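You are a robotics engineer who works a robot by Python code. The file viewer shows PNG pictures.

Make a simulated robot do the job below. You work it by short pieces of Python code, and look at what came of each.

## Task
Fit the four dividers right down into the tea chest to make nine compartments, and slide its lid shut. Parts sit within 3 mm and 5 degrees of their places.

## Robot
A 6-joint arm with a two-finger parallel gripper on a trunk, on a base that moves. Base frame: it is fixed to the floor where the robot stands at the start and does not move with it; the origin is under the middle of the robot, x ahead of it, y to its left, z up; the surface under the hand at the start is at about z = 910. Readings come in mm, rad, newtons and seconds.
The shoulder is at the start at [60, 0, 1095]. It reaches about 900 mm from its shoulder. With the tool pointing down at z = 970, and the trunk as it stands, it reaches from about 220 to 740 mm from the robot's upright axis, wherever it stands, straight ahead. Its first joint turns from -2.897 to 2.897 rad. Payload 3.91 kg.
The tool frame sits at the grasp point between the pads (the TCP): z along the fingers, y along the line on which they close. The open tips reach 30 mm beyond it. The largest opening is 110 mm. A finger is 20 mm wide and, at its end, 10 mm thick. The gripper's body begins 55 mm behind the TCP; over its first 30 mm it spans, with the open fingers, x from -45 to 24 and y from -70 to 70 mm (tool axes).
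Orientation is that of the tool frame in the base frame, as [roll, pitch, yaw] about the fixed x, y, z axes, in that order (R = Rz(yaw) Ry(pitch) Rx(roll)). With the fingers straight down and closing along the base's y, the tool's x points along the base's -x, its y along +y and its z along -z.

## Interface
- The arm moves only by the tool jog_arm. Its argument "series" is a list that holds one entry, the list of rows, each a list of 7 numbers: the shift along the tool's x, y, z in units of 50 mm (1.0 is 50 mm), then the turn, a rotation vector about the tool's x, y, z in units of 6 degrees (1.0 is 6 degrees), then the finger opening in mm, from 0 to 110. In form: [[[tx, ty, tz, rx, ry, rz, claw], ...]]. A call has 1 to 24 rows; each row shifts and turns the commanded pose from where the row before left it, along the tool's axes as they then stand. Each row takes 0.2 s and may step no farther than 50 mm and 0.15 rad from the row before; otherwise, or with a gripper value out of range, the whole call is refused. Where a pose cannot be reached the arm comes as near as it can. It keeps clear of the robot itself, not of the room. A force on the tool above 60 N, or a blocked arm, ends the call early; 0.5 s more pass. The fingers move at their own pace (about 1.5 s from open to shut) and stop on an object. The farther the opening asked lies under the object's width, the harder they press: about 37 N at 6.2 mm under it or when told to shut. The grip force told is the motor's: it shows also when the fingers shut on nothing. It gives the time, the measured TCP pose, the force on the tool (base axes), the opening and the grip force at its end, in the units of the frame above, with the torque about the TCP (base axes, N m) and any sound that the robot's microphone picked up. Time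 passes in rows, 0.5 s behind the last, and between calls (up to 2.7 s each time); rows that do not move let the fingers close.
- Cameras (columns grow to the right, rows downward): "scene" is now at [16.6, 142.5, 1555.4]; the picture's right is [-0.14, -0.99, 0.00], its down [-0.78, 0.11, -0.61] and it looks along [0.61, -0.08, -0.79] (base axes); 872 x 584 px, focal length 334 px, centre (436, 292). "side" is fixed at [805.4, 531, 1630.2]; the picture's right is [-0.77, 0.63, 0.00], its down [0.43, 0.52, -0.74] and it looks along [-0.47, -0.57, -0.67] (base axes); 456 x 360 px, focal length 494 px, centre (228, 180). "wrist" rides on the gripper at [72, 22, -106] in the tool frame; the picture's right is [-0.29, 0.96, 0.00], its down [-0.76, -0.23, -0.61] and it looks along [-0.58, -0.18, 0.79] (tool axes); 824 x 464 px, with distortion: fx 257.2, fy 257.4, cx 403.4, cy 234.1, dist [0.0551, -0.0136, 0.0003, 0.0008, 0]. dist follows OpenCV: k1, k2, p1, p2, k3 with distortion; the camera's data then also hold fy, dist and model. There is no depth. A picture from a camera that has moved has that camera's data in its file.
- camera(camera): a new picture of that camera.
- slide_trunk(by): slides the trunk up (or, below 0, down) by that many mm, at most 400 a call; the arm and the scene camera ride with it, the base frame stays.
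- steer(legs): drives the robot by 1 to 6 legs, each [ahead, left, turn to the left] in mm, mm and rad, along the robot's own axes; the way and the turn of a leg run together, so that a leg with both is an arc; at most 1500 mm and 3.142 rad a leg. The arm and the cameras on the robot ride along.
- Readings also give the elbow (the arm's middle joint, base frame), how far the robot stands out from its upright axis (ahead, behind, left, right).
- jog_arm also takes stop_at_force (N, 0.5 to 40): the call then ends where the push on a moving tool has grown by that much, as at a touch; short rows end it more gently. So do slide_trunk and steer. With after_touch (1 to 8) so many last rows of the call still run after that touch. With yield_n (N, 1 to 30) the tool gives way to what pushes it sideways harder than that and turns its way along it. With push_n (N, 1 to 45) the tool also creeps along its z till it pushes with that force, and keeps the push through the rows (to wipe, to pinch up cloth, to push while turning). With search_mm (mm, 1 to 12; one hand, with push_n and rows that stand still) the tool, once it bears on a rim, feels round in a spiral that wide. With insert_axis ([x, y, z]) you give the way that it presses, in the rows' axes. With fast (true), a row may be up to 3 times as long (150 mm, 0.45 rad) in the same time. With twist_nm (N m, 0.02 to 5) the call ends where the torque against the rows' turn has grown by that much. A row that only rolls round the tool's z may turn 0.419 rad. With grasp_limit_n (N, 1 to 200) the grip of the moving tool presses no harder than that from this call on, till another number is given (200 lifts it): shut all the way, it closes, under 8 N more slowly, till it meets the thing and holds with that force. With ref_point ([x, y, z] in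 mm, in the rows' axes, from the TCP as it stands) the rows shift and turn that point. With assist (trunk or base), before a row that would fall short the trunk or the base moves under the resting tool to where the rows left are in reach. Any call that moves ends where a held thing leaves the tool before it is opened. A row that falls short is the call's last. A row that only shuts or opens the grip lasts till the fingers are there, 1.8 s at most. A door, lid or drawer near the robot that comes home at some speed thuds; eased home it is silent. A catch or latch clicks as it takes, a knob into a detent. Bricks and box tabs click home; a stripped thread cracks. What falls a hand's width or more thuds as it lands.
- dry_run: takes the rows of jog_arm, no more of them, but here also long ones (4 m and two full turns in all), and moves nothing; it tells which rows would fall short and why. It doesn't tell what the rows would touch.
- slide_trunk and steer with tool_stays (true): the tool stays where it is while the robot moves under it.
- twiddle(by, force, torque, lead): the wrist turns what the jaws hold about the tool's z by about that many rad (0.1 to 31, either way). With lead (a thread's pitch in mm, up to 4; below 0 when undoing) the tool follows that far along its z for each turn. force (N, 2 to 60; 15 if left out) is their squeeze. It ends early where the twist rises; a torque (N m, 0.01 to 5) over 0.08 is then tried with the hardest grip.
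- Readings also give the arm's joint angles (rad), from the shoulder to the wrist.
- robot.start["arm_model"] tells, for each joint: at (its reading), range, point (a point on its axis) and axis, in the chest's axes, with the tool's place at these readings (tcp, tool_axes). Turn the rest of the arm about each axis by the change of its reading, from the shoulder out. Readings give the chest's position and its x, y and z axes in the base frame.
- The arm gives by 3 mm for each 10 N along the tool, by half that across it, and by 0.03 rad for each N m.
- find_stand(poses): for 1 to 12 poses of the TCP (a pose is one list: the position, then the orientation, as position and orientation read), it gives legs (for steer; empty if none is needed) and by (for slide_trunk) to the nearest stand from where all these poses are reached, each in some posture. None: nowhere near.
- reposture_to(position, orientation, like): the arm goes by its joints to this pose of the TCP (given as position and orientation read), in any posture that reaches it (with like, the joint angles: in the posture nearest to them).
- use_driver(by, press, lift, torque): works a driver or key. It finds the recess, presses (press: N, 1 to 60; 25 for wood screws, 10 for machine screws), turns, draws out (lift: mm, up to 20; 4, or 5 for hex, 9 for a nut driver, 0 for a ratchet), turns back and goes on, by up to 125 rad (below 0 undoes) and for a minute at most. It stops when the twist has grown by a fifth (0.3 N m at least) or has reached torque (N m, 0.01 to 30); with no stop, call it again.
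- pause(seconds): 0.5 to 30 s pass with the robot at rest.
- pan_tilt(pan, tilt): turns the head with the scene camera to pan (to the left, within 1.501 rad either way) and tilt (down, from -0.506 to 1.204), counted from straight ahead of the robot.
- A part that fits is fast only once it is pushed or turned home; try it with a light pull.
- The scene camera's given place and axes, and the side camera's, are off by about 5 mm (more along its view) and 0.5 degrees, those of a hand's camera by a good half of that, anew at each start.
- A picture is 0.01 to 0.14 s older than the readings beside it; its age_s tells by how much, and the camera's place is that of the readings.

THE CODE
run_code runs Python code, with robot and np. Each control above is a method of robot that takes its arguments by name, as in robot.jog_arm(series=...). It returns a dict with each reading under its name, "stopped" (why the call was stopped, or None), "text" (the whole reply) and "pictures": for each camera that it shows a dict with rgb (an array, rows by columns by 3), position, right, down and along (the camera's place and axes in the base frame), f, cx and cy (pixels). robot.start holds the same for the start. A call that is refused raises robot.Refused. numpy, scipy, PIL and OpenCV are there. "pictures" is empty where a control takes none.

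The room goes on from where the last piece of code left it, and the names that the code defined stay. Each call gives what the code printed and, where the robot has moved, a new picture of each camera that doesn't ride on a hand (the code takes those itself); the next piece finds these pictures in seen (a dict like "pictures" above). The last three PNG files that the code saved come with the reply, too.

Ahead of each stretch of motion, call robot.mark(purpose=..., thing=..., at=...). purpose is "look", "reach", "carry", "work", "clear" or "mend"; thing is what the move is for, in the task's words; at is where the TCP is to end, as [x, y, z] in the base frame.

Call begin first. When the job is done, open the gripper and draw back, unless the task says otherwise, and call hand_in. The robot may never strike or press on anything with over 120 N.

Request:
begin()

```text
The code runs in /workdir/runs/start0.
time_s: 0.0
position: [356.6, -134.3, 1227.3]
orientation: [-3.141, 0.001, -3.141]
contact_force: [-0.5, 0.9, 0.4]
ft_torque: [0.0, -0.01, 0.01]
finger_gap: 110.3
finger_force: 0.1
joint angles: [0.426, 0.052, 0.0, 1.511, 0.0, 1.578, -0.426]
elbow: [49.4, 6.7, 1460.7]
trunk travel left (down, up): [-535.0, 55.0]
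robot x, y, heading: [0.0, 1.0, -0.002]
stands out: [407.0, 296.0, 296.0, 296.0]
chest position: [-0.1, 0.4, 1095.5]
chest axes: [[1.0, 0.0, -0.0002], [0.0, 1.0, -0.0002], [0.0002, 0.0002, 1.0]]
head pan, tilt: [-0.138, 0.911]
at 0 s; pictures: scene, side
```

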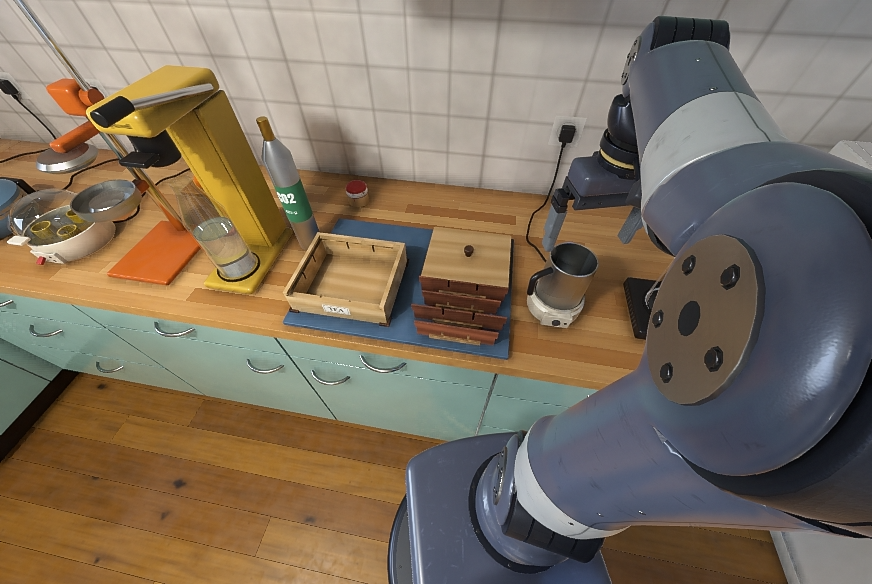

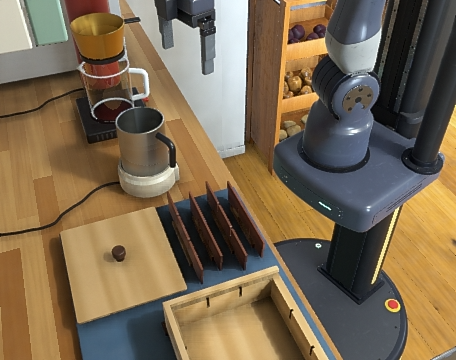

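```python
from PIL import Image
import cv2, os
print(os.getcwd())
s=robot.start
for k,v in s.items():
    if k not in('pictures','text'): print(k,v)
for n,p in s['pictures'].items():
    print(n,{k:v for k,v in p.items() if k!='rgb'})
def crop(rgb,box,k,name):
    im=Image.fromarray(rgb).crop(box); im=im.resize((im.width*k,im.height*k),Image.BICUBIC); im.save(name)
crop(s['pictures']['scene']['rgb'],(270,200,530,370),5,'a.png')
crop(s['pictures']['side']['rgb'],(40,160,340,360),4,'b.png')
w=robot.camera(camera='wrist')
print(w['text'])
p=w['pictures']['wrist'];print({k:v for k,v in p.items() if k!='rgb'})
Image.fromarray(p['rgb']).save('c.png')
```

```text
/workdir/runs/start0
stopped None
time_s 0.0
position [356.6, -134.3, 1227.3]
orientation [-3.141, 0.001, -3.141]
contact_force [-0.5, 0.9, 0.4]
ft_torque [0.0, -0.01, 0.01]
finger_gap 110.3
finger_force 0.1
joint angles [0.426, 0.052, 0.0, 1.511, 0.0, 1.578, -0.426]
elbow [49.4, 6.7, 1460.7]
trunk travel left (down, up) [-535.0, 55.0]
robot x, y, heading [0.0, 1.0, -0.002]
stands out [407.0, 296.0, 296.0, 296.0]
chest position [-0.1, 0.4, 1095.5]
chest axes [[1.0, 0.0, -0.0002], [0.0, 1.0, -0.0002], [0.0002, 0.0002, 1.0]]
head pan, tilt [-0.138, 0.911]
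arm_model {'at': [0.42569, 0.05149, 0.0, 1.51233, -0.00017, 1.57778, -0.42551], 'range': [[-2.86234, 2.86234], [-1.46608, 2.05949], [0.0, 0.0], [0.03491, 2.6529], [-2.86234, 2.86234], [-2.00713, 2.00713], [-3.00197, 3.00197]], 'point': [[59.9, -0.2, -165.5], [59.8, -0.3, 0.2], [64.9, -2.6, 109.2], [49.6, 4.3, 365.2], [147.7, -40.2, 336.0], [355.8, -134.5, 337.6], [355.8, -134.5, 267.6]], 'axis': [[0.0002, 0.0002, -1.0], [0.4129, 0.9108, 0.0003], [0.0, 0.0, 0.0], [0.4129, 0.9108, 0.0003], [0.9108, -0.4129, 0.007], [0.4129, 0.9108, 0.0002], [0.0002, 0.0001, -1.0]], 'slides': [False, False, False, False, False, False, False], 'tcp': [355.8, -134.5, 132.6], 'tool_axes': [[-1.0, 0.0001, -0.0002], [0.0001, 1.0, 0.0001], [0.0002, 0.0001, -1.0]]}
scene {'position': array([  16.6,  142.5, 1555.4]), 'right': array([-1.381e-01, -9.904e-01,  3.000e-04]), 'down': array([-0.7827,  0.1089, -0.6128]), 'along': array([ 0.6069, -0.0848, -0.7903]), 'f': 334.4, 'cx': 436.0, 'cy': 292.0, 'age_s': 0.028}
wrist {'position': array([ 283.5, -111.2, 1333.5]), 'right': array([2.907e-01, 9.568e-01, 3.000e-04]), 'down': array([ 0.7601, -0.2312,  0.6073]), 'along': array([ 0.5812, -0.1763, -0.7945]), 'f': 257.2, 'cx': 403.4, 'cy': 234.1, 'fy': 257.4, 'dist': array([ 0.0551, -0.0136,  0.0003,  0.0008,  0.    ]), 'model': 'radial', 'age_s': 0.028}
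side {'position': array([ 805.4,  531. , 1630.2]), 'right': array([-0.7741,  0.633 ,  0.    ]), 'down': array([ 0.4256,  0.5204, -0.7403]), 'along': array([-0.4686, -0.5731, -0.6723]), 'f': 494.5, 'cx': 228.0, 'cy': 180.0, 'age_s': 0.101}
taken
{'position': array([ 283.5, -111.2, 1333.5]), 'right': array([2.907e-01, 9.568e-01, 3.000e-04]), 'down': array([ 0.7601, -0.2312,  0.6073]), 'along': array([ 0.5812, -0.1763, -0.7945]), 'f': 257.2, 'cx': 403.4, 'cy': 234.1, 'fy': 257.4, 'dist': array([ 0.0551, -0.0136,  0.0003,  0.0008,  0.    ]), 'model': 'radial', 'age_s': 0.028}
at 0 s; pictures: a.png, b.png, c.png
```

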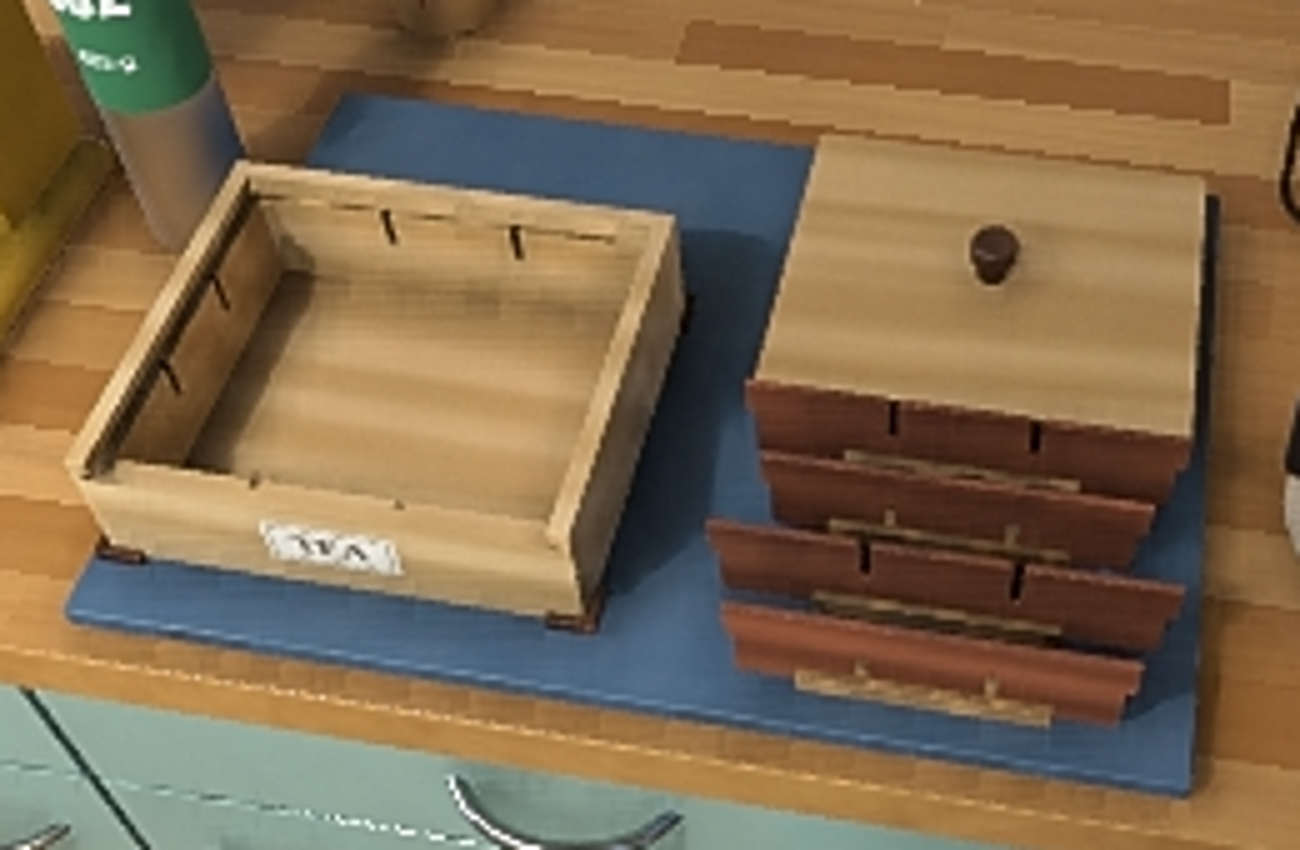

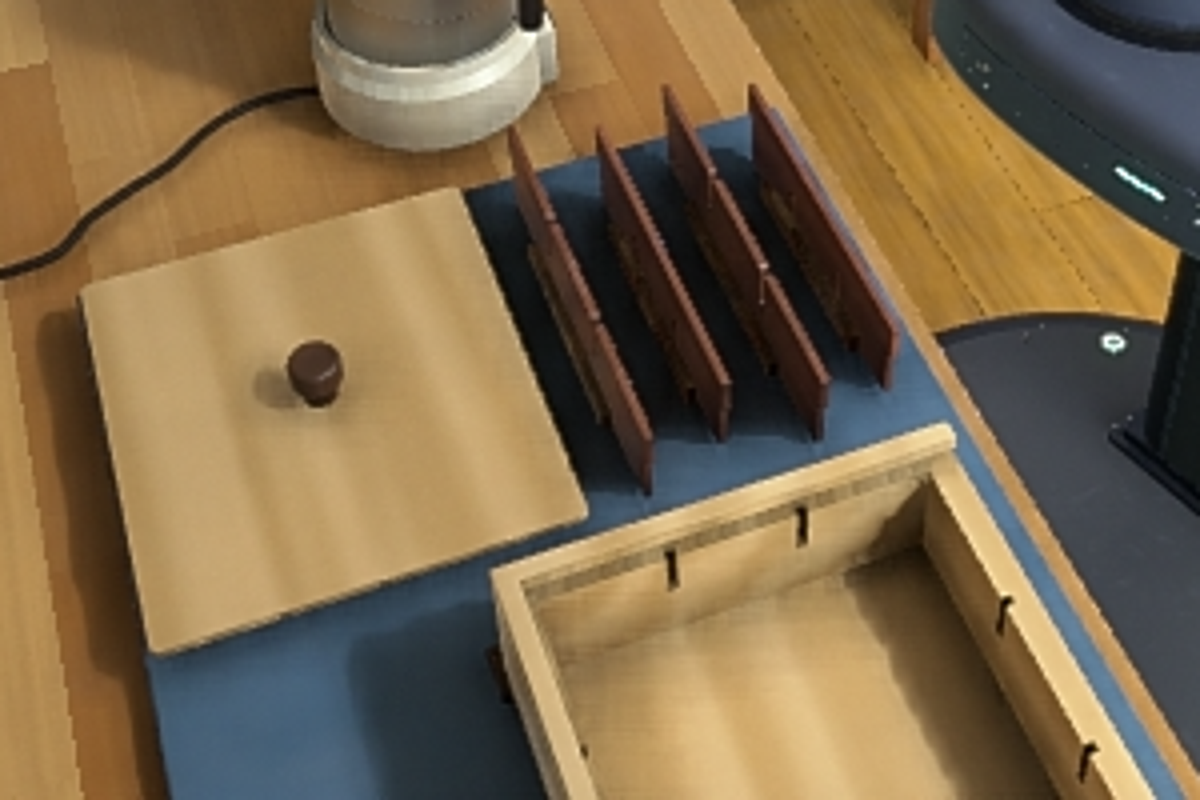

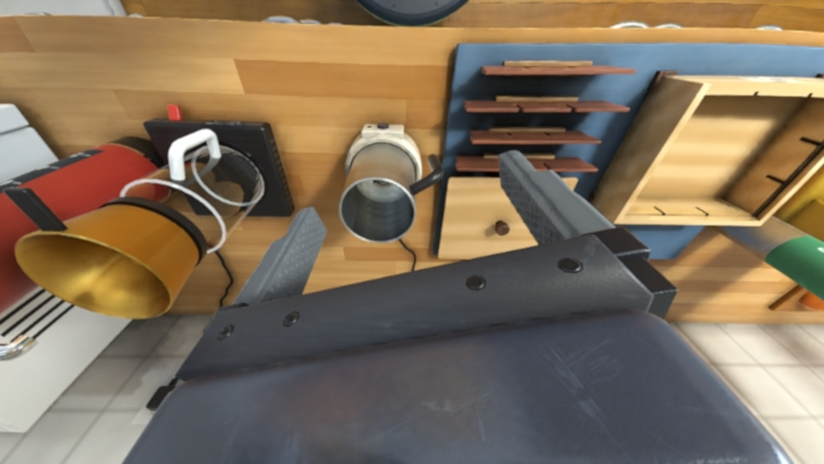

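```python
from scipy.spatial.transform import Rotation as Rot
from scipy.optimize import least_squares
np.set_printoptions(precision=2,suppress=True,linewidth=160)
def camR(p):
    R=np.array([p['right'],p['down'],p['along']],float).T
    u,_,vt=np.linalg.svd(R); return u@vt
def Kof(p): return np.array([[p['f'],0,p['cx']],[0,p.get('fy',p['f']),p['cy']],[0,0,1.]])
def ray(p,uv):
    uv=np.array(uv,float).reshape(-1,1,2)
    d=np.array(p['dist'],float) if 'dist' in p else np.zeros(5)
    n=cv2.undistortPointsIter(uv,Kof(p),d,None,None,(cv2.TERM_CRITERIA_COUNT|cv2.TERM_CRITERIA_EPS,50,1e-9)).reshape(-1,2)
    v=np.c_[n,np.ones(len(n))]@camR(p).T
    v/=np.linalg.norm(v,axis=1)[:,None]
    return v if len(v)>1 else v[0]
def proj(p,X):
    X=np.array(X,float).reshape(-1,3)
    c=(X-p['position'])@camR(p)
    d=np.array(p['dist'],float) if 'dist' in p else np.zeros(5)
    uv,_=cv2.projectPoints(c,np.zeros(3),np.zeros(3),Kof(p),d)
    uv=uv.reshape(-1,2)
    return uv if len(uv)>1 else uv[0]
def onz(p,uv,z):
    v=ray(p,uv); return p['position']+v*(z-p['position'][2])/v[2]
def tri(*obs):
    A=np.zeros((3,3));b=np.zeros(3)
    for p,uv in obs:
        v=ray(p,uv);M=np.eye(3)-np.outer(v,v);A+=M;b+=M@p['position']
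    X=np.linalg.solve(A,b)
    return X,[np.round(proj(p,X)-uv,1) for p,uv in obs]
from PIL import ImageDraw
def gcrop(rgb,box,k,name,step=10,pts=None,gain=1.0,gamma=1.0):
    a=np.clip(((rgb/255.)**gamma)*gain*255,0,255).astype(np.uint8)
    im=Image.fromarray(a).crop(box); im=im.resize((im.width*k,im.height*k),Image.BICUBIC)
    d=ImageDraw.Draw(im)
    for x in range((box[0]//step+1)*step,box[2],step):
        X=(x-box[0]+.5)*k; d.line([(X,0),(X,8)],fill='white'); d.text((X-8,10),str(x),fill='yellow')
    for y in range((box[1]//step+1)*step,box[3],step):
        Y=(y-box[1]+.5)*k; d.line([(0,Y),(8,Y)],fill='white'); d.text((10,Y-5),str(y),fill='yellow')
    if pts is not None:
        for u,v in np.array(pts).reshape(-1,2):
            X=(u-box[0]+.5)*k;Y=(v-box[1]+.5)*k
            d.ellipse([X-2,Y-2,X+2,Y+2],outline='lime')
    im.save(name)
def avgcam(name,n=6):
    ps=[robot.camera(camera=name)['pictures'][name] for i in range(n)]
    p=dict(ps[-1]); p['rgb']=np.mean([q['rgb'].astype(float) for q in ps],0).round().astype(np.uint8); return p
S0=robot.camera(camera='scene')['pictures']['scene'];D0=robot.camera(camera='side')['pictures']['side'];W0=p
print(np.abs(S0['rgb'].astype(int)-s['pictures']['scene']['rgb']).mean())
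gcrop(W0['rgb'],(430,30,660,200),6,'a.png')
gcrop(W0['rgb'],(590,50,824,250),5,'b.png')
f5=lambda x,y:(270+x/5-.5,200+y/5-.5)
f4=lambda x,y:(40+x/4-.5,160+y/4-.5)
for n,a,b in [('chest back right top',(675,215),(492,570)),('chest front right top',(567,537),(950,425)),('lid back left',(820,136),(155,655)),('lid back right',(1206,178),(80,290)),('knob top',(994,243),(315,362)),
 ('d4 left',(749,381),(651,433)),('d4 right',(1191,438),(513,128)),('d3 left',(761,452),(727,381)),('d3 right',(1155,506),(600,128)),('d2 left',(707,521),(826,378)),('d2 right',(1185,588),(667,86)),('d1 left',(721,605),(893,331)),('d1 right',(1143,665),(754,86))]:
    print(n,*tri((S0,f5(*a)),(D0,f4(*b))))
```

```text
0.798540855012358
chest back right top [610.2  136.15 991.15] [array([ 0.1, -0.1]), array([0.1, 0.1])]
chest front right top [427.97 195.47 989.6 ] [array([ 0.2, -0.2]), array([0.3, 0.2])]
lid back left [718.6   51.2  936.84] [array([ 0.1, -0.1]), array([0.1, 0.1])]
lid back right [ 657.19 -150.24  935.14] [array([-0.2,  0.2]), array([-0.3, -0.3])]
knob top [601.22 -21.13 959.56] [array([ 0., -0.]), array([0., 0.])]
d4 left [516.61 111.   972.51] [array([ 0.1, -0.1]), array([0.2, 0.1])]
d4 right [456.81 -80.45 970.55] [array([-0.3,  0.2]), array([-0.3, -0.3])]
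d3 left [475.   109.85 972.43] [array([ 0.3, -0.2]), array([0.4, 0.2])]
d3 right [423.32 -55.31 968.96] [array([-0.3,  0.3]), array([-0.3, -0.3])]
d2 left [441.24 136.22 972.51] [array([ 0.6, -0.5]), array([0.9, 0.5])]
d2 right [380.15 -57.37 969.55] [array([-0.1,  0. ]), array([-0.1, -0. ])]
d1 left [399.84 133.87 969.78] [array([ 0.9, -0.7]), array([1.2, 0.7])]
d1 right [346.42 -30.62 969.04] [array([-0.1,  0.1]), array([-0.1, -0.1])]
at 0 s; pictures: a.png, b.png
```

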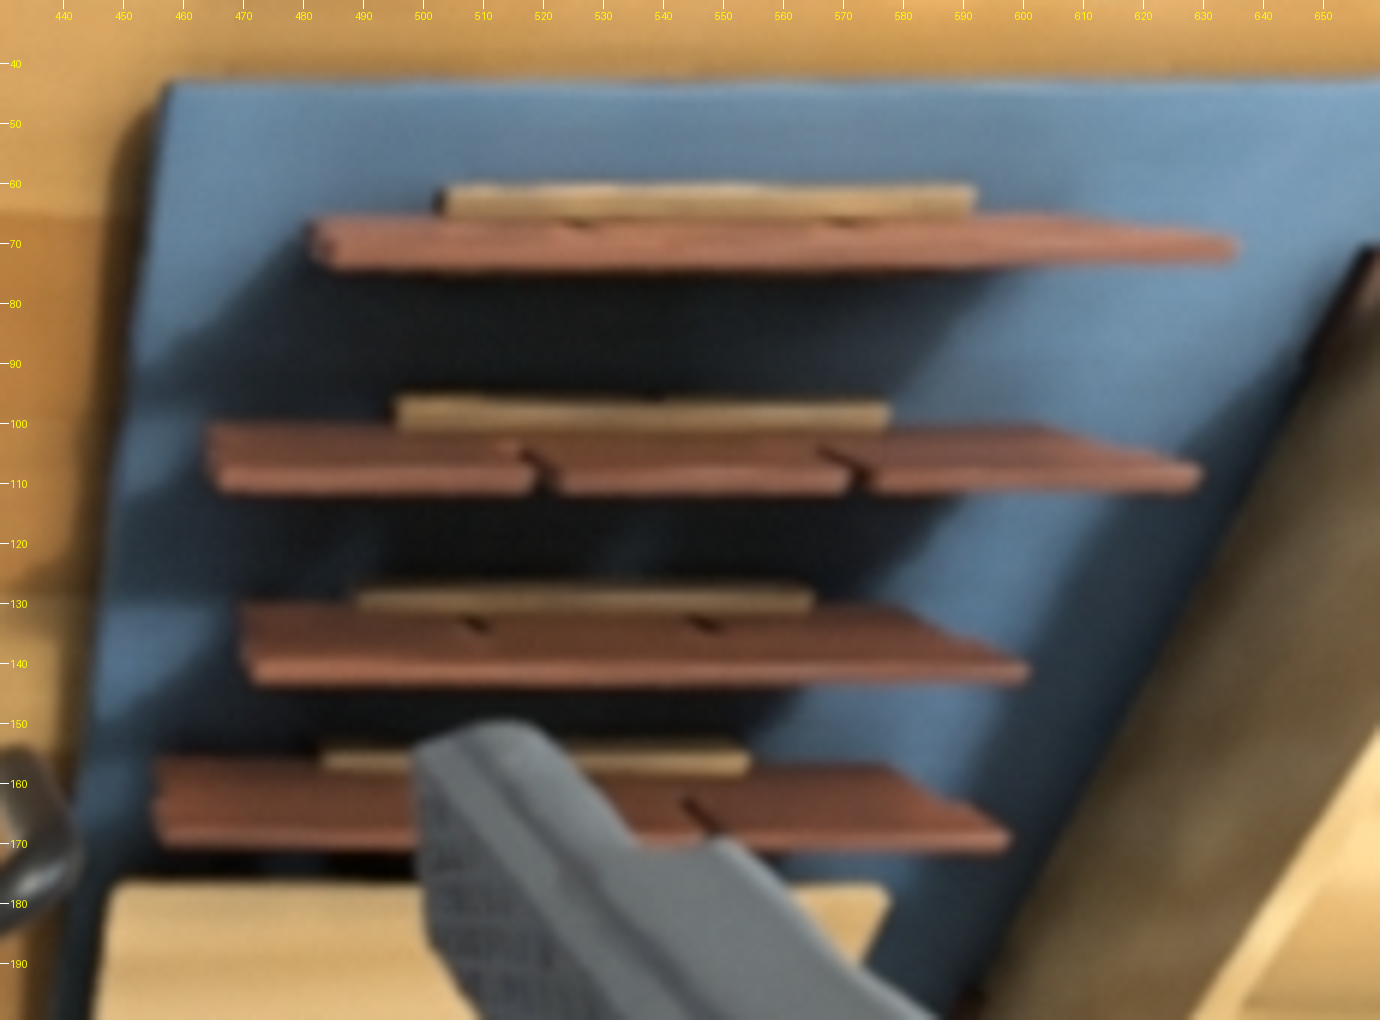

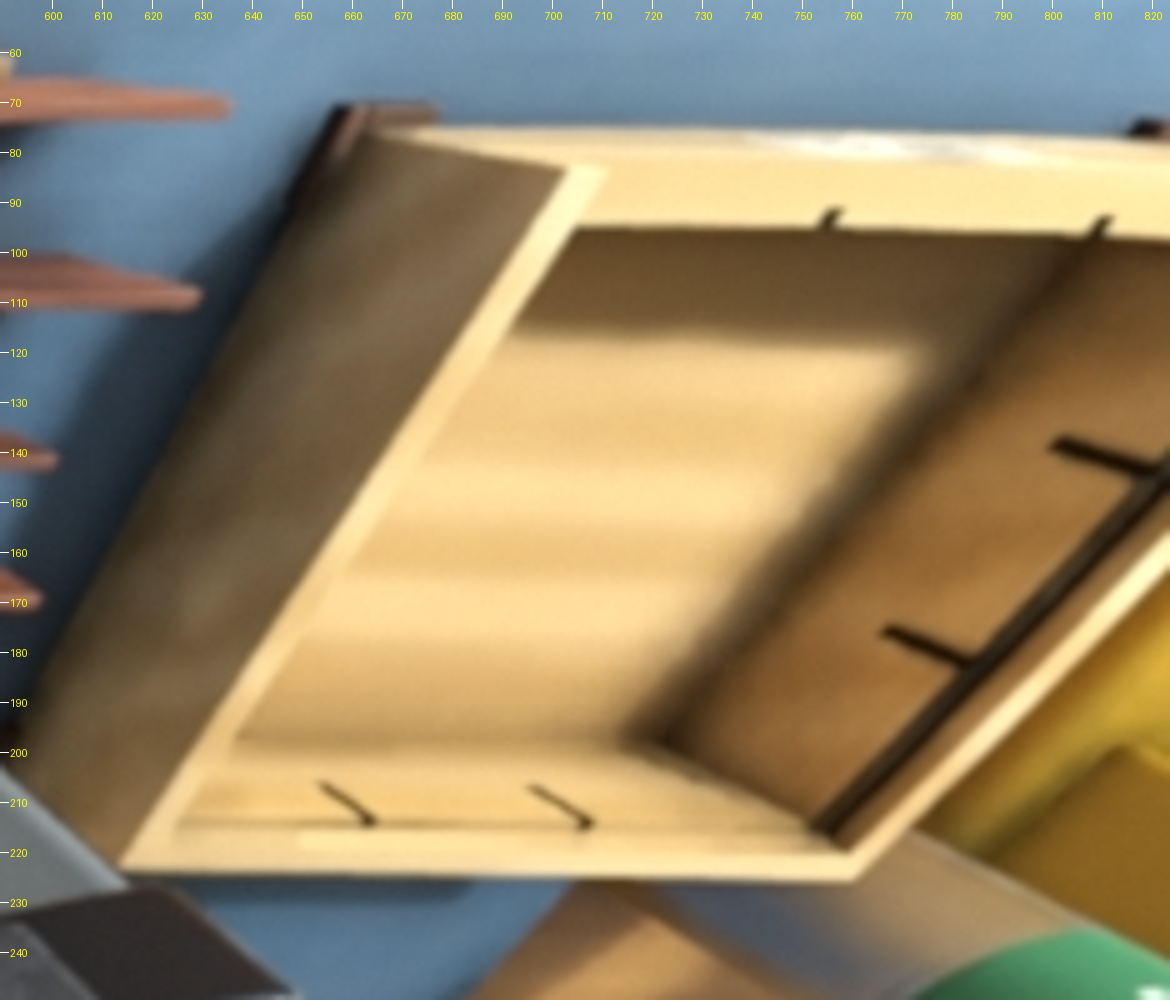

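```python
th=np.radians(-17.4)
U=np.array([np.cos(th),np.sin(th),0]);V=np.array([-np.sin(th),np.cos(th),0]);Z=np.array([0,0,1.])
L=np.array([U,V,Z])  # base->layout
fw=lambda x,y:(430+x/6-.5,30+y/6-.5)
fb=lambda x,y:(590+x/5-.5,50+y/5-.5)
for n,obs in [('frother rim',[(S0,(573,259)),(D0,(140,120)),(W0,(377,210))]),('handle',[(S0,(533,278)),(D0,(172,146)),(W0,(440,174))]),
  ('d1L',[(S0,f5(721,605)),(D0,f4(893,331)),(W0,fw(1240,248))]),('d1R',[(S0,f5(1143,665)),(D0,f4(754,86)),(W0,fw(330,255))]),
  ('d2L',[(S0,f5(707,521)),(D0,f4(826,378)),(W0,fw(1202,476))]),('d2R',[(S0,f5(1185,588)),(D0,f4(667,86)),(W0,fw(218,480))]),
  ('d3L',[(S0,f5(761,452)),(D0,f4(727,381)),(W0,fw(1028,673))]),('d3R',[(S0,f5(1155,506)),(D0,f4(600,128)),(W0,fw(253,674))]),
  ('d4L',[(S0,f5(749,381)),(D0,f4(651,433)),(W0,fw(1010,842))]),('d4R',[(S0,f5(1191,438)),(D0,f4(513,128)),(W0,fw(162,836))]),
  ('cBR',[(S0,f5(675,215)),(D0,f4(492,570)),(W0,fb(117,868))]),('cFR',[(S0,f5(567,537)),(D0,f4(950,425)),(W0,fb(568,165))]),
  ('cBL',[(S0,f5(240,160)),(W0,fb(857,882))]),('mat FR',[(S0,f5(1190,790)),(D0,f4(776,108)),(W0,fw(168,86))]),
  ('floor BL',[(S0,f5(288,270)),(W0,fb(665,742))]),
  ]:
    X,r=tri(*obs);print(n,X,L@X,r)
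print('cFL',L@onz(S0,f5(66,465),990))
print('bottle base',L@onz(S0,(308,243),912))
def Rtool(yaw,pitch=0,roll=0):
    # yaw: turn about +z from the start attitude; pitch about tool y, roll about tool x (rad)
    return Rot.from_euler('z',yaw).as_matrix()@np.diag([-1.,1,-1])@Rot.from_rotvec([roll,pitch,0]).as_matrix()
def Rof(r): return Rot.from_euler('xyz',r['orientation']).as_matrix()
print(Rof(s).T@(W0['position']-s['position']))
print((Rof(s).T@camR(W0)).round(4).tolist())
print(w.keys())
```

```text
frother rim [ 435.26 -191.67 1067.44] [ 472.66  -52.74 1067.44] [array([-0.3,  0.4]), array([0.5, 0.1]), array([-0.6,  1.4])]
handle [ 419.12 -108.54 1045.37] [ 432.4    21.76 1045.37] [array([-0.5, -0.9]), array([0.4, 0.2]), array([-1.4, -0.9])]
d1L [399.58 134.51 970.75] [341.07 247.85 970.75] [array([ 0.6, -0.8]), array([1.6, 0.4]), array([-1.2,  0.6])]
d1R [346.53 -30.31 969.36] [339.73  74.7  969.36] [array([-0.2, -0. ]), array([-0. , -0.1]), array([-0.3, -0.1])]
d2L [441.19 136.35 972.71] [380.23 262.05 972.71] [array([ 0.6, -0.5]), array([0.9, 0.5]), array([-0.2,  0.1])]
d2R [380.12 -57.01 969.86] [379.78  59.27 969.86] [array([-0.2, -0. ]), array([ 0.1, -0.1]), array([-0.3,  0.1])]
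d3L [474.92 109.83 972.36] [420.34 246.82 972.36] [array([ 0.3, -0.2]), array([0.4, 0.2]), array([0. , 0.1])]
d3R [423.32 -54.96 969.27] [420.39  74.14 969.27] [array([-0.4,  0.2]), array([-0.2, -0.3]), array([-0.3,  0.1])]
d4L [516.69 111.27 972.98] [459.77 260.69 972.98] [array([-0. , -0.2]), array([0.2, 0.1]), array([-0.3, -0.1])]
d4R [456.5  -80.87 970.02] [459.79  59.34 970.02] [array([-0.1,  0.5]), array([-0.3, -0.2]), array([0.3, 0.4])]
cBR [610.13 135.87 990.59] [541.58 312.1  990.59] [array([0.2, 0.1]), array([0.1, 0.2]), array([0.3, 0.2])]
cFR [428.1  195.39 989.48] [350.08 314.46 989.48] [array([ 0.3, -0.2]), array([0.2, 0.2]), array([ 0.3, -0.2])]
cBL [679.39 347.29 990.92] [544.45 534.56 990.92] [array([-0. , -0.1]), array([-0.1, -0.1])]
mat FR [314.08 -49.83 920.18] [314.61  46.37 920.18] [array([-0.1, -0.7]), array([0.5, 0.3]), array([-0.9, -0.3])]
floor BL [658.63 337.28 933.17] [527.63 518.81 933.17] [array([-0. , -0.2]), array([-0.1, -0.2])]
cFL [350.45 535.74 990.  ]
bottle base [575.47 597.54 912.  ]
[  72.98   23.08 -106.29]
[[-0.2913, -0.7606, -0.5803], [0.9566, -0.232, -0.1762], [-0.0006, -0.6064, 0.7952]]
dict_keys(['stopped', 'text', 'taken', 'pictures'])
at 0 s; pictures: none, as the robot has not moved
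```

```python
from scipy.spatial.transform import Slerp
from scipy.interpolate import PchipInterpolator
cmd={'P':np.array([356.0,-134.2,1227.8]),'R':Rtool(0)}
def B(u,v,z): return L.T@np.array([u,v,z],float)
def rows_from(poses,claws,P=None,R=None):
    P=cmd['P'] if P is None else P;R=cmd['R'] if R is None else R
    rows=[]
    for (Pn,Rn),c in zip(poses,claws):
        t=R.T@(Pn-P)/50; rv=Rot.from_matrix(R.T@Rn).as_rotvec()/np.radians(6)
        rows.append([*map(float,t),*map(float,rv),float(c)]);P,R=Pn,Rn
    return rows
def bez(ctrl,t):
    c=np.array(ctrl,float)
    while len(c)>1:c=c[:-1]*(1-t)+c[1:]*t
    return c[0]
def path(Pe,Re,n,via=(),rspan=(0,1)):
    ctrl=[cmd['P'],*via,Pe]
    ts=np.linspace(0,1,400);pts=np.array([bez(ctrl,t) for t in ts])
    sl=np.r_[0,np.cumsum(np.linalg.norm(np.diff(pts,axis=0),axis=1))]+np.linspace(0,1e-6,400);sl/=sl[-1]
    S=Slerp([0,1],Rot.from_matrix([cmd['R'],Re]));out=[]
    for i in range(1,n+1):
        x=i/n;e=.25*x+.75*(1-np.cos(np.pi*x))/2
        q=np.clip((e-rspan[0])/(rspan[1]-rspan[0]),0,1)
        out.append((bez(ctrl,np.interp(e,sl,ts)),S(q).as_matrix()))
    return out
log=[]
def report(r):
    P=np.array(r['position']);R=Rof(r)
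    print('t',r['time_s'],'stopped',r['stopped'],'| uvz',L@P,'cmd',L@cmd['P'],'| rot err(deg,uvz)',np.degrees(L@Rot.from_matrix(R@cmd['R'].T).as_rotvec()),'| F',L@np.array(r['contact_force']),'T',L@np.array(r['ft_torque']),'gap',r['finger_gap'],r['finger_force'])
def run(poses,claw,**kw):
    global last
    claws=claw if hasattr(claw,'__len__') else [claw]*len(poses)
    r=robot.jog_arm(series=[rows_from(poses,claws)],**kw)
    cmd['P'],cmd['R']=poses[-1]
    last=r;log.append((dict(cmd),{k:v for k,v in r.items() if k!='pictures'}));report(r)
    return r
views={}
def snap(name):
    p=avgcam('wrist',3);p['cmd']=dict(cmd);p['read']={k:v for k,v in last.items() if k!='pictures'};views[name]=p
    return p
W0['cmd']=dict(cmd);W0['read']={k:v for k,v in s.items() if k!='pictures'};views['W0']=W0
YA=th+np.pi/2
ps=path(B(460,160.5,1110),Rtool(YA),14,via=[B(450,150,1227)])
print(robot.dry_run(series=[rows_from(ps,[26]*len(ps))])['text'])
robot.mark(purpose='reach',thing='first long divider',at=B(460,160.5,976).tolist())
r=run(ps,26);print(r['text'])
W1=snap('W1');gcrop(W1['rgb'],(0,0,824,464),2,'a.png',step=50)
```

```text
every row is in reach
t 3.9 stopped None | uvz [ 459.56  159.74 1107.6 ] cmd [ 460.   160.5 1110. ] | rot err(deg,uvz) [-0.11 -0.09 -0.09] | F [-0.11  0.7   0.4 ] T [-0.02  0.02 -0.01] gap 25.5 0.2
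time_s: 3.9
position: [486.3, 15.0, 1107.6]
orientation: [-3.14, -0.002, -1.876]
contact_force: [0.1, 0.7, 0.4]
ft_torque: [-0.01, 0.02, -0.01]
finger_gap: 25.5
finger_force: 0.2
joint angles: [-0.035, 0.398, 0.0, 1.473, -0.003, 1.267, -1.232]
elbow: [175.7, 2.9, 1440.5]
joints allow a turn about the tool's z of: [4.189, -1.745]
trunk travel left (down, up): [-535.0, 55.0]
robot x, y, heading: [0.0, 1.0, -0.002]
stands out: [547.0, 296.0, 296.0, 296.0]
chest position: [0.3, 0.6, 1095.5]
chest axes: [[1.0, 0.0, -0.0006], [0.0, 1.0, -0.0005], [0.0006, 0.0005, 1.0]]
head pan, tilt: [-0.138, 0.911]
at 4 s; pictures: scene, side, a.png
```

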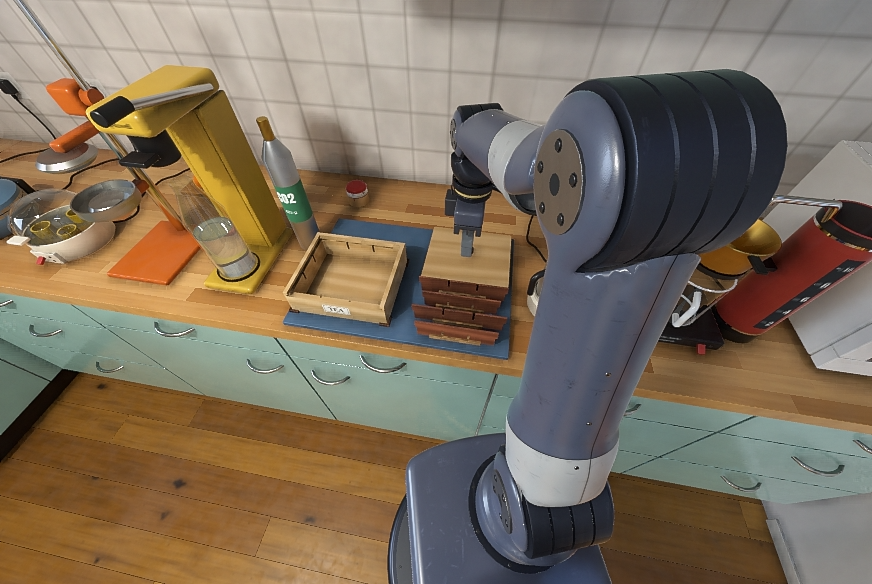

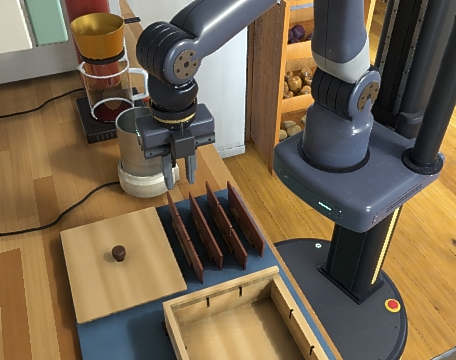

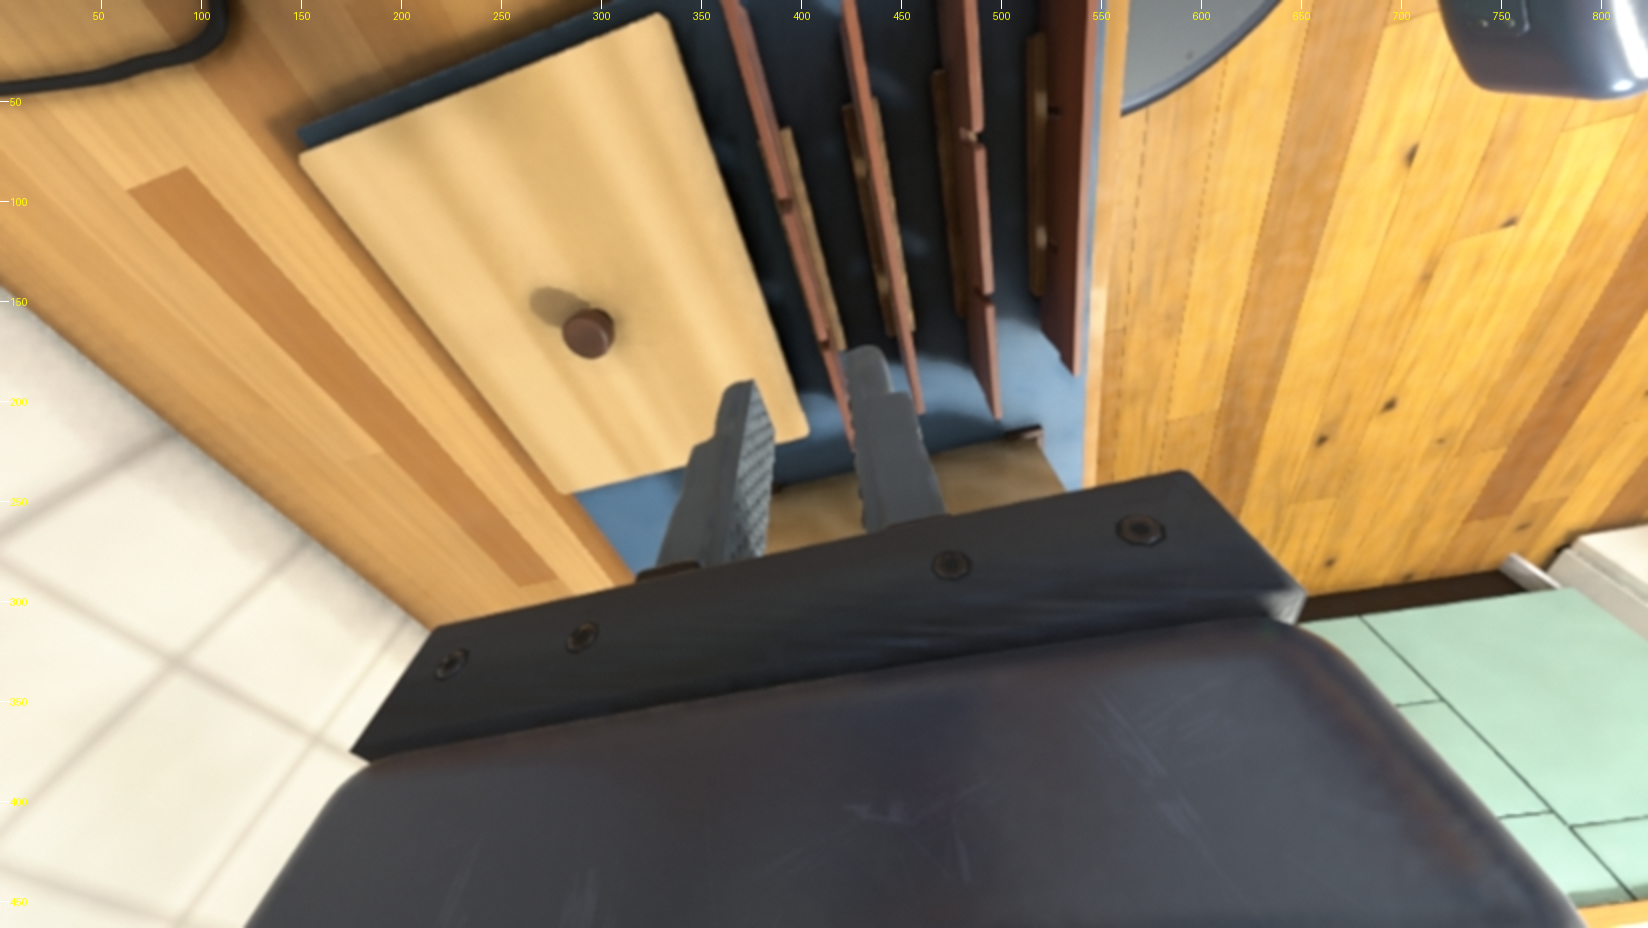

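```python
print({k:v for k,v in W1.items() if k not in('rgb','read','cmd')})
print(Rof(r).T@(W1['position']-r['position']))
print((Rof(r).T@camR(W1)).round(4).tolist())
print(robot.camera(camera='wrist')['taken'])
pts=[B(u,v,971) for u,h in[(340,86.5),(380,101),(420,86.5),(460,101)] for v in (160.5-h,160.5-32,160.5+32,160.5+h)]
gcrop(W1['rgb'],(320,0,570,240),5,'a.png',pts=proj(W1,pts),gamma=.8)
gcrop(D0['rgb'],(150,250,340,360),8,'b.png',gamma=.9)
gcrop(S0['rgb'],(275,222,415,332),10,'c.png',gamma=.9)
```

```text
{'position': array([ 444.4,  -46.6, 1214.4]), 'right': array([-0.83,  0.56, -0.  ]), 'down': array([0.45, 0.66, 0.61]), 'along': array([ 0.34,  0.5 , -0.8 ]), 'f': 257.2, 'cx': 403.4, 'cy': 234.1, 'fy': 257.4, 'dist': array([ 0.06, -0.01,  0.  ,  0.  ,  0.  ]), 'model': 'radial', 'age_s': 0.047}
[  71.56   21.28 -106.69]
[[-0.2888, -0.7608, -0.5812], [0.9574, -0.2286, -0.1765], [0.0014, -0.6074, 0.7944]]
at 4 s; pictures: a.png, b.png, c.png
```

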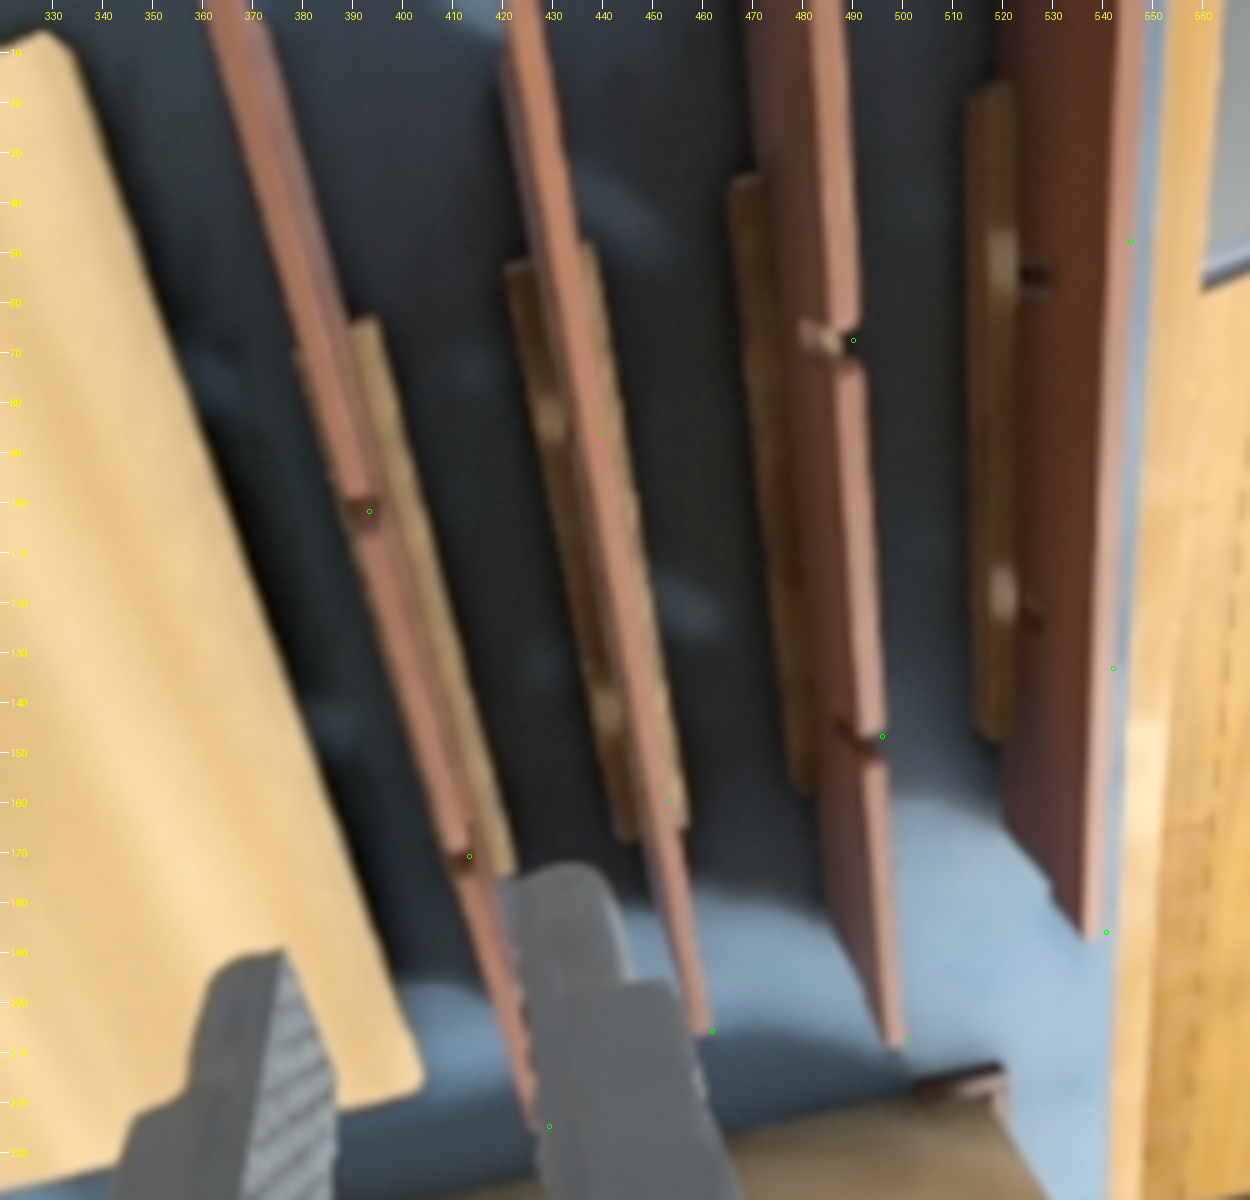

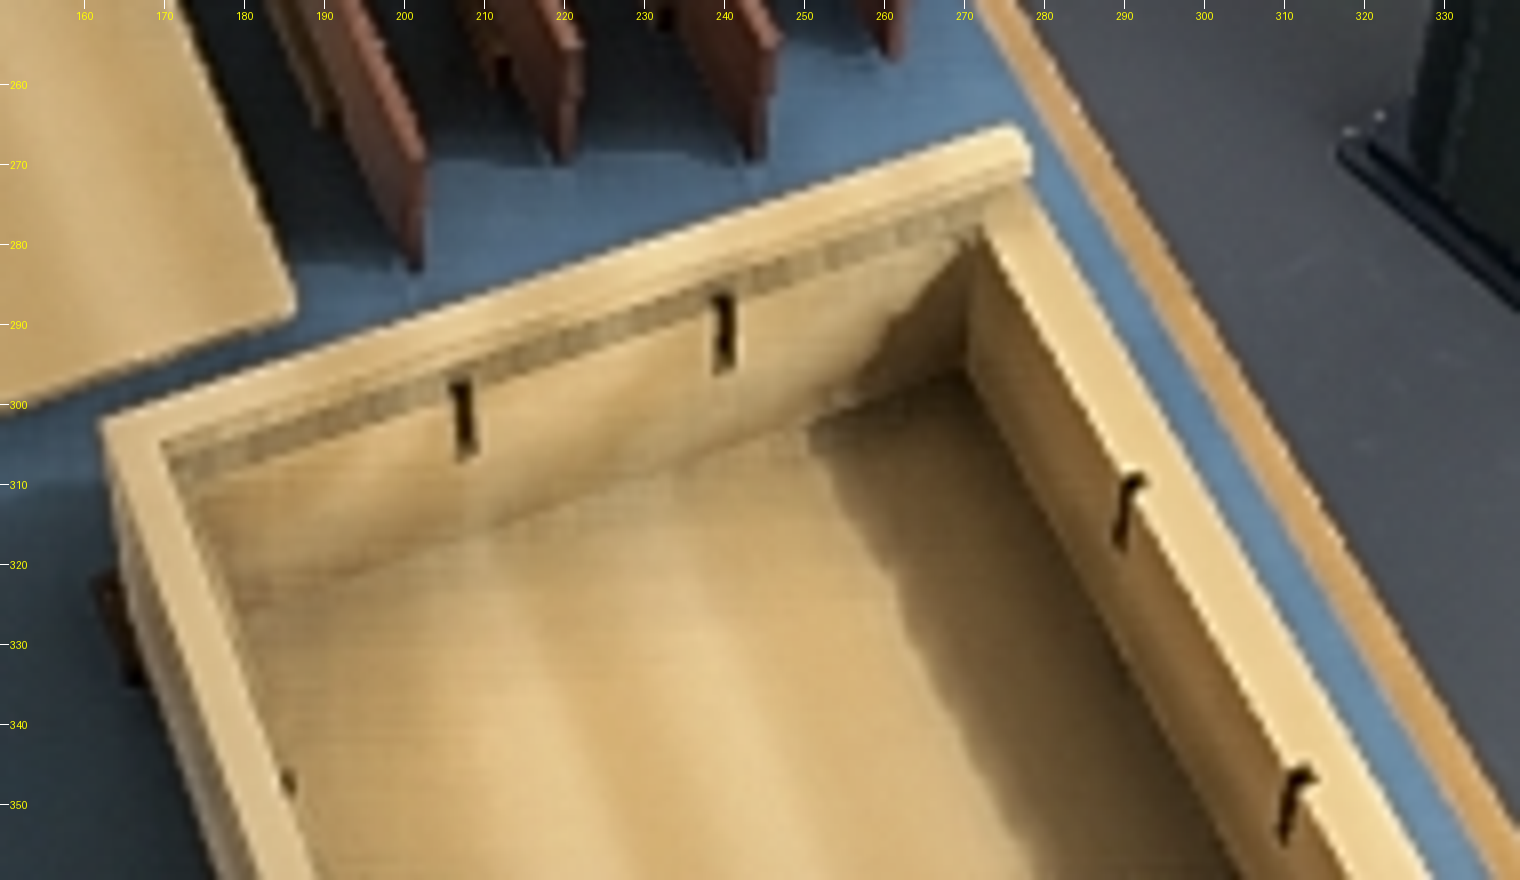

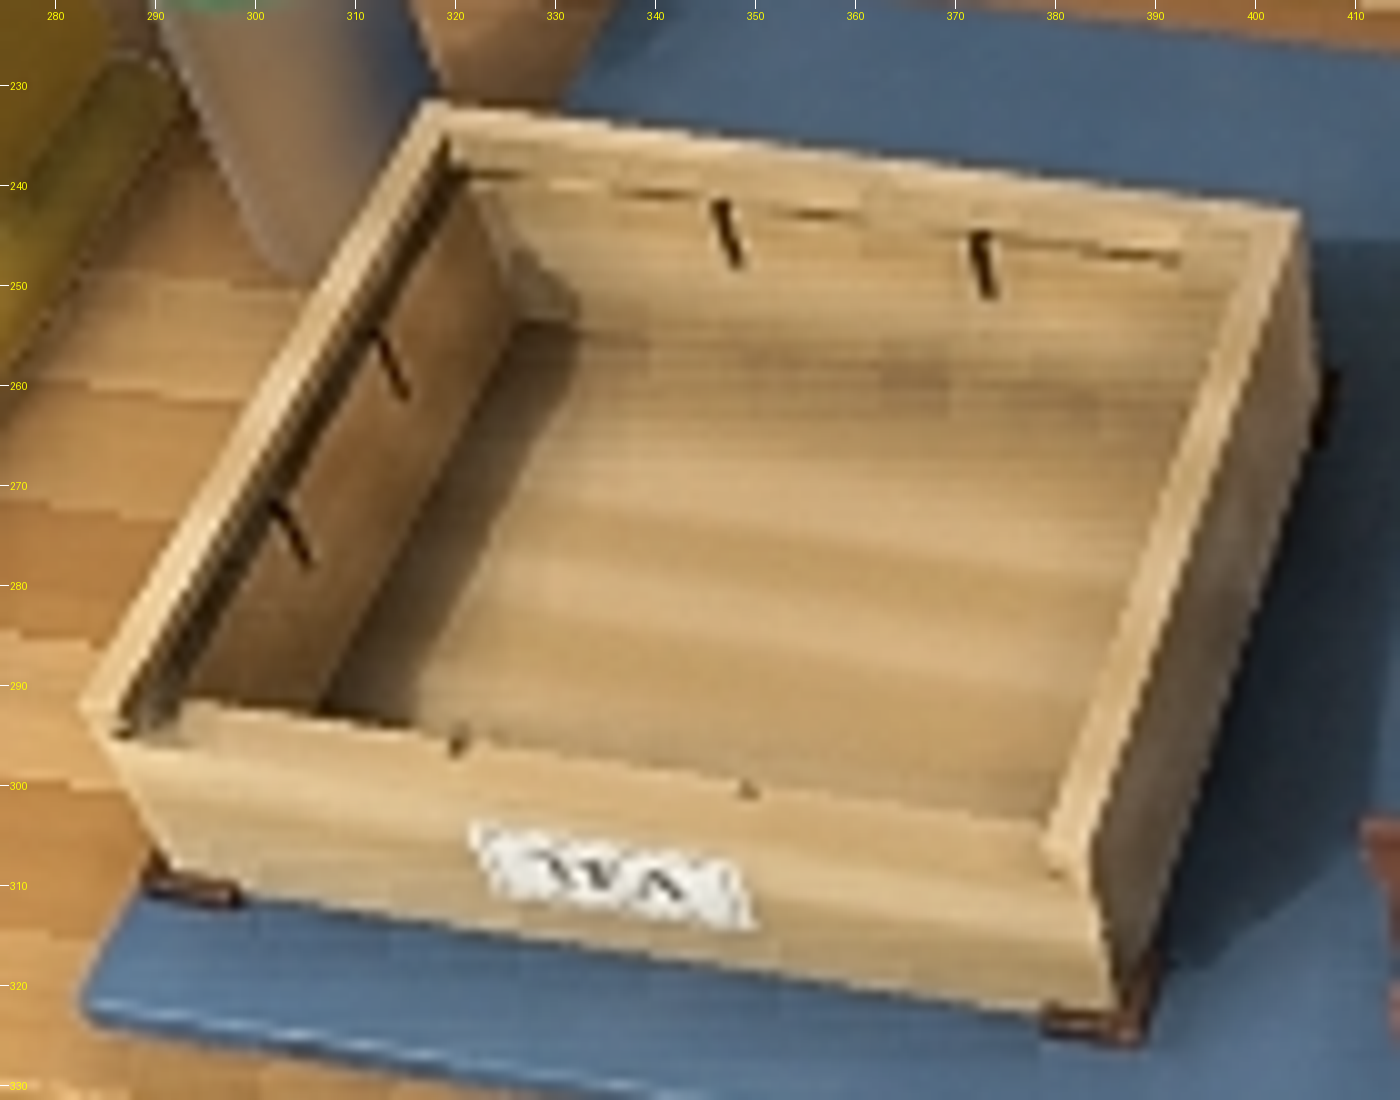

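```python
r=run(path(B(461,161,1014),Rtool(YA),6),26)
W2=snap('W2')
gcrop(W2['rgb'],(0,0,824,464),2,'a.png',step=50,pts=proj(W2,pts))
print(Rof(r).T@(W2['position']-r['position']), cmd['R'].T@(W2['position']-cmd['P']),cmd['R'].T@(W1['position']-W1['cmd']['P']))
print((Rof(r).T@camR(W2)).round(4).tolist())
for q in (W0,W1,W2): print((q['cmd']['R'].T@camR(q)).round(4).tolist())
gcrop(W2['rgb'],(300,80,540,300),6,'b.png',gamma=.8)
```

```text
t 5.6 stopped None | uvz [ 460.22  162.67 1014.9 ] cmd [ 461.  161. 1014.] | rot err(deg,uvz) [-0.23 -0.09 -0.09] | F [ 0.05 -0.82 -0.5 ] T [ 0.02  0.01 -0.01] gap 25.5 0.1
[  71.08   21.08 -106.05] [  68.95   22.14 -107.2 ] [  72.07   22.   -104.4 ]
[[-0.2884, -0.7593, -0.5833], [0.9575, -0.2293, -0.1749], [-0.0009, -0.609, 0.7932]]
[[-0.2907, -0.7601, -0.5812], [0.9568, -0.2312, -0.1763], [-0.0003, -0.6073, 0.7945]]
[[-0.2903, -0.7617, -0.5793], [0.9569, -0.2288, -0.1786], [0.0035, -0.6062, 0.7953]]
[[-0.2899, -0.7614, -0.5799], [0.9571, -0.2295, -0.1771], [0.0018, -0.6063, 0.7952]]
at 6 s; pictures: scene, side, a.png, b.png
```

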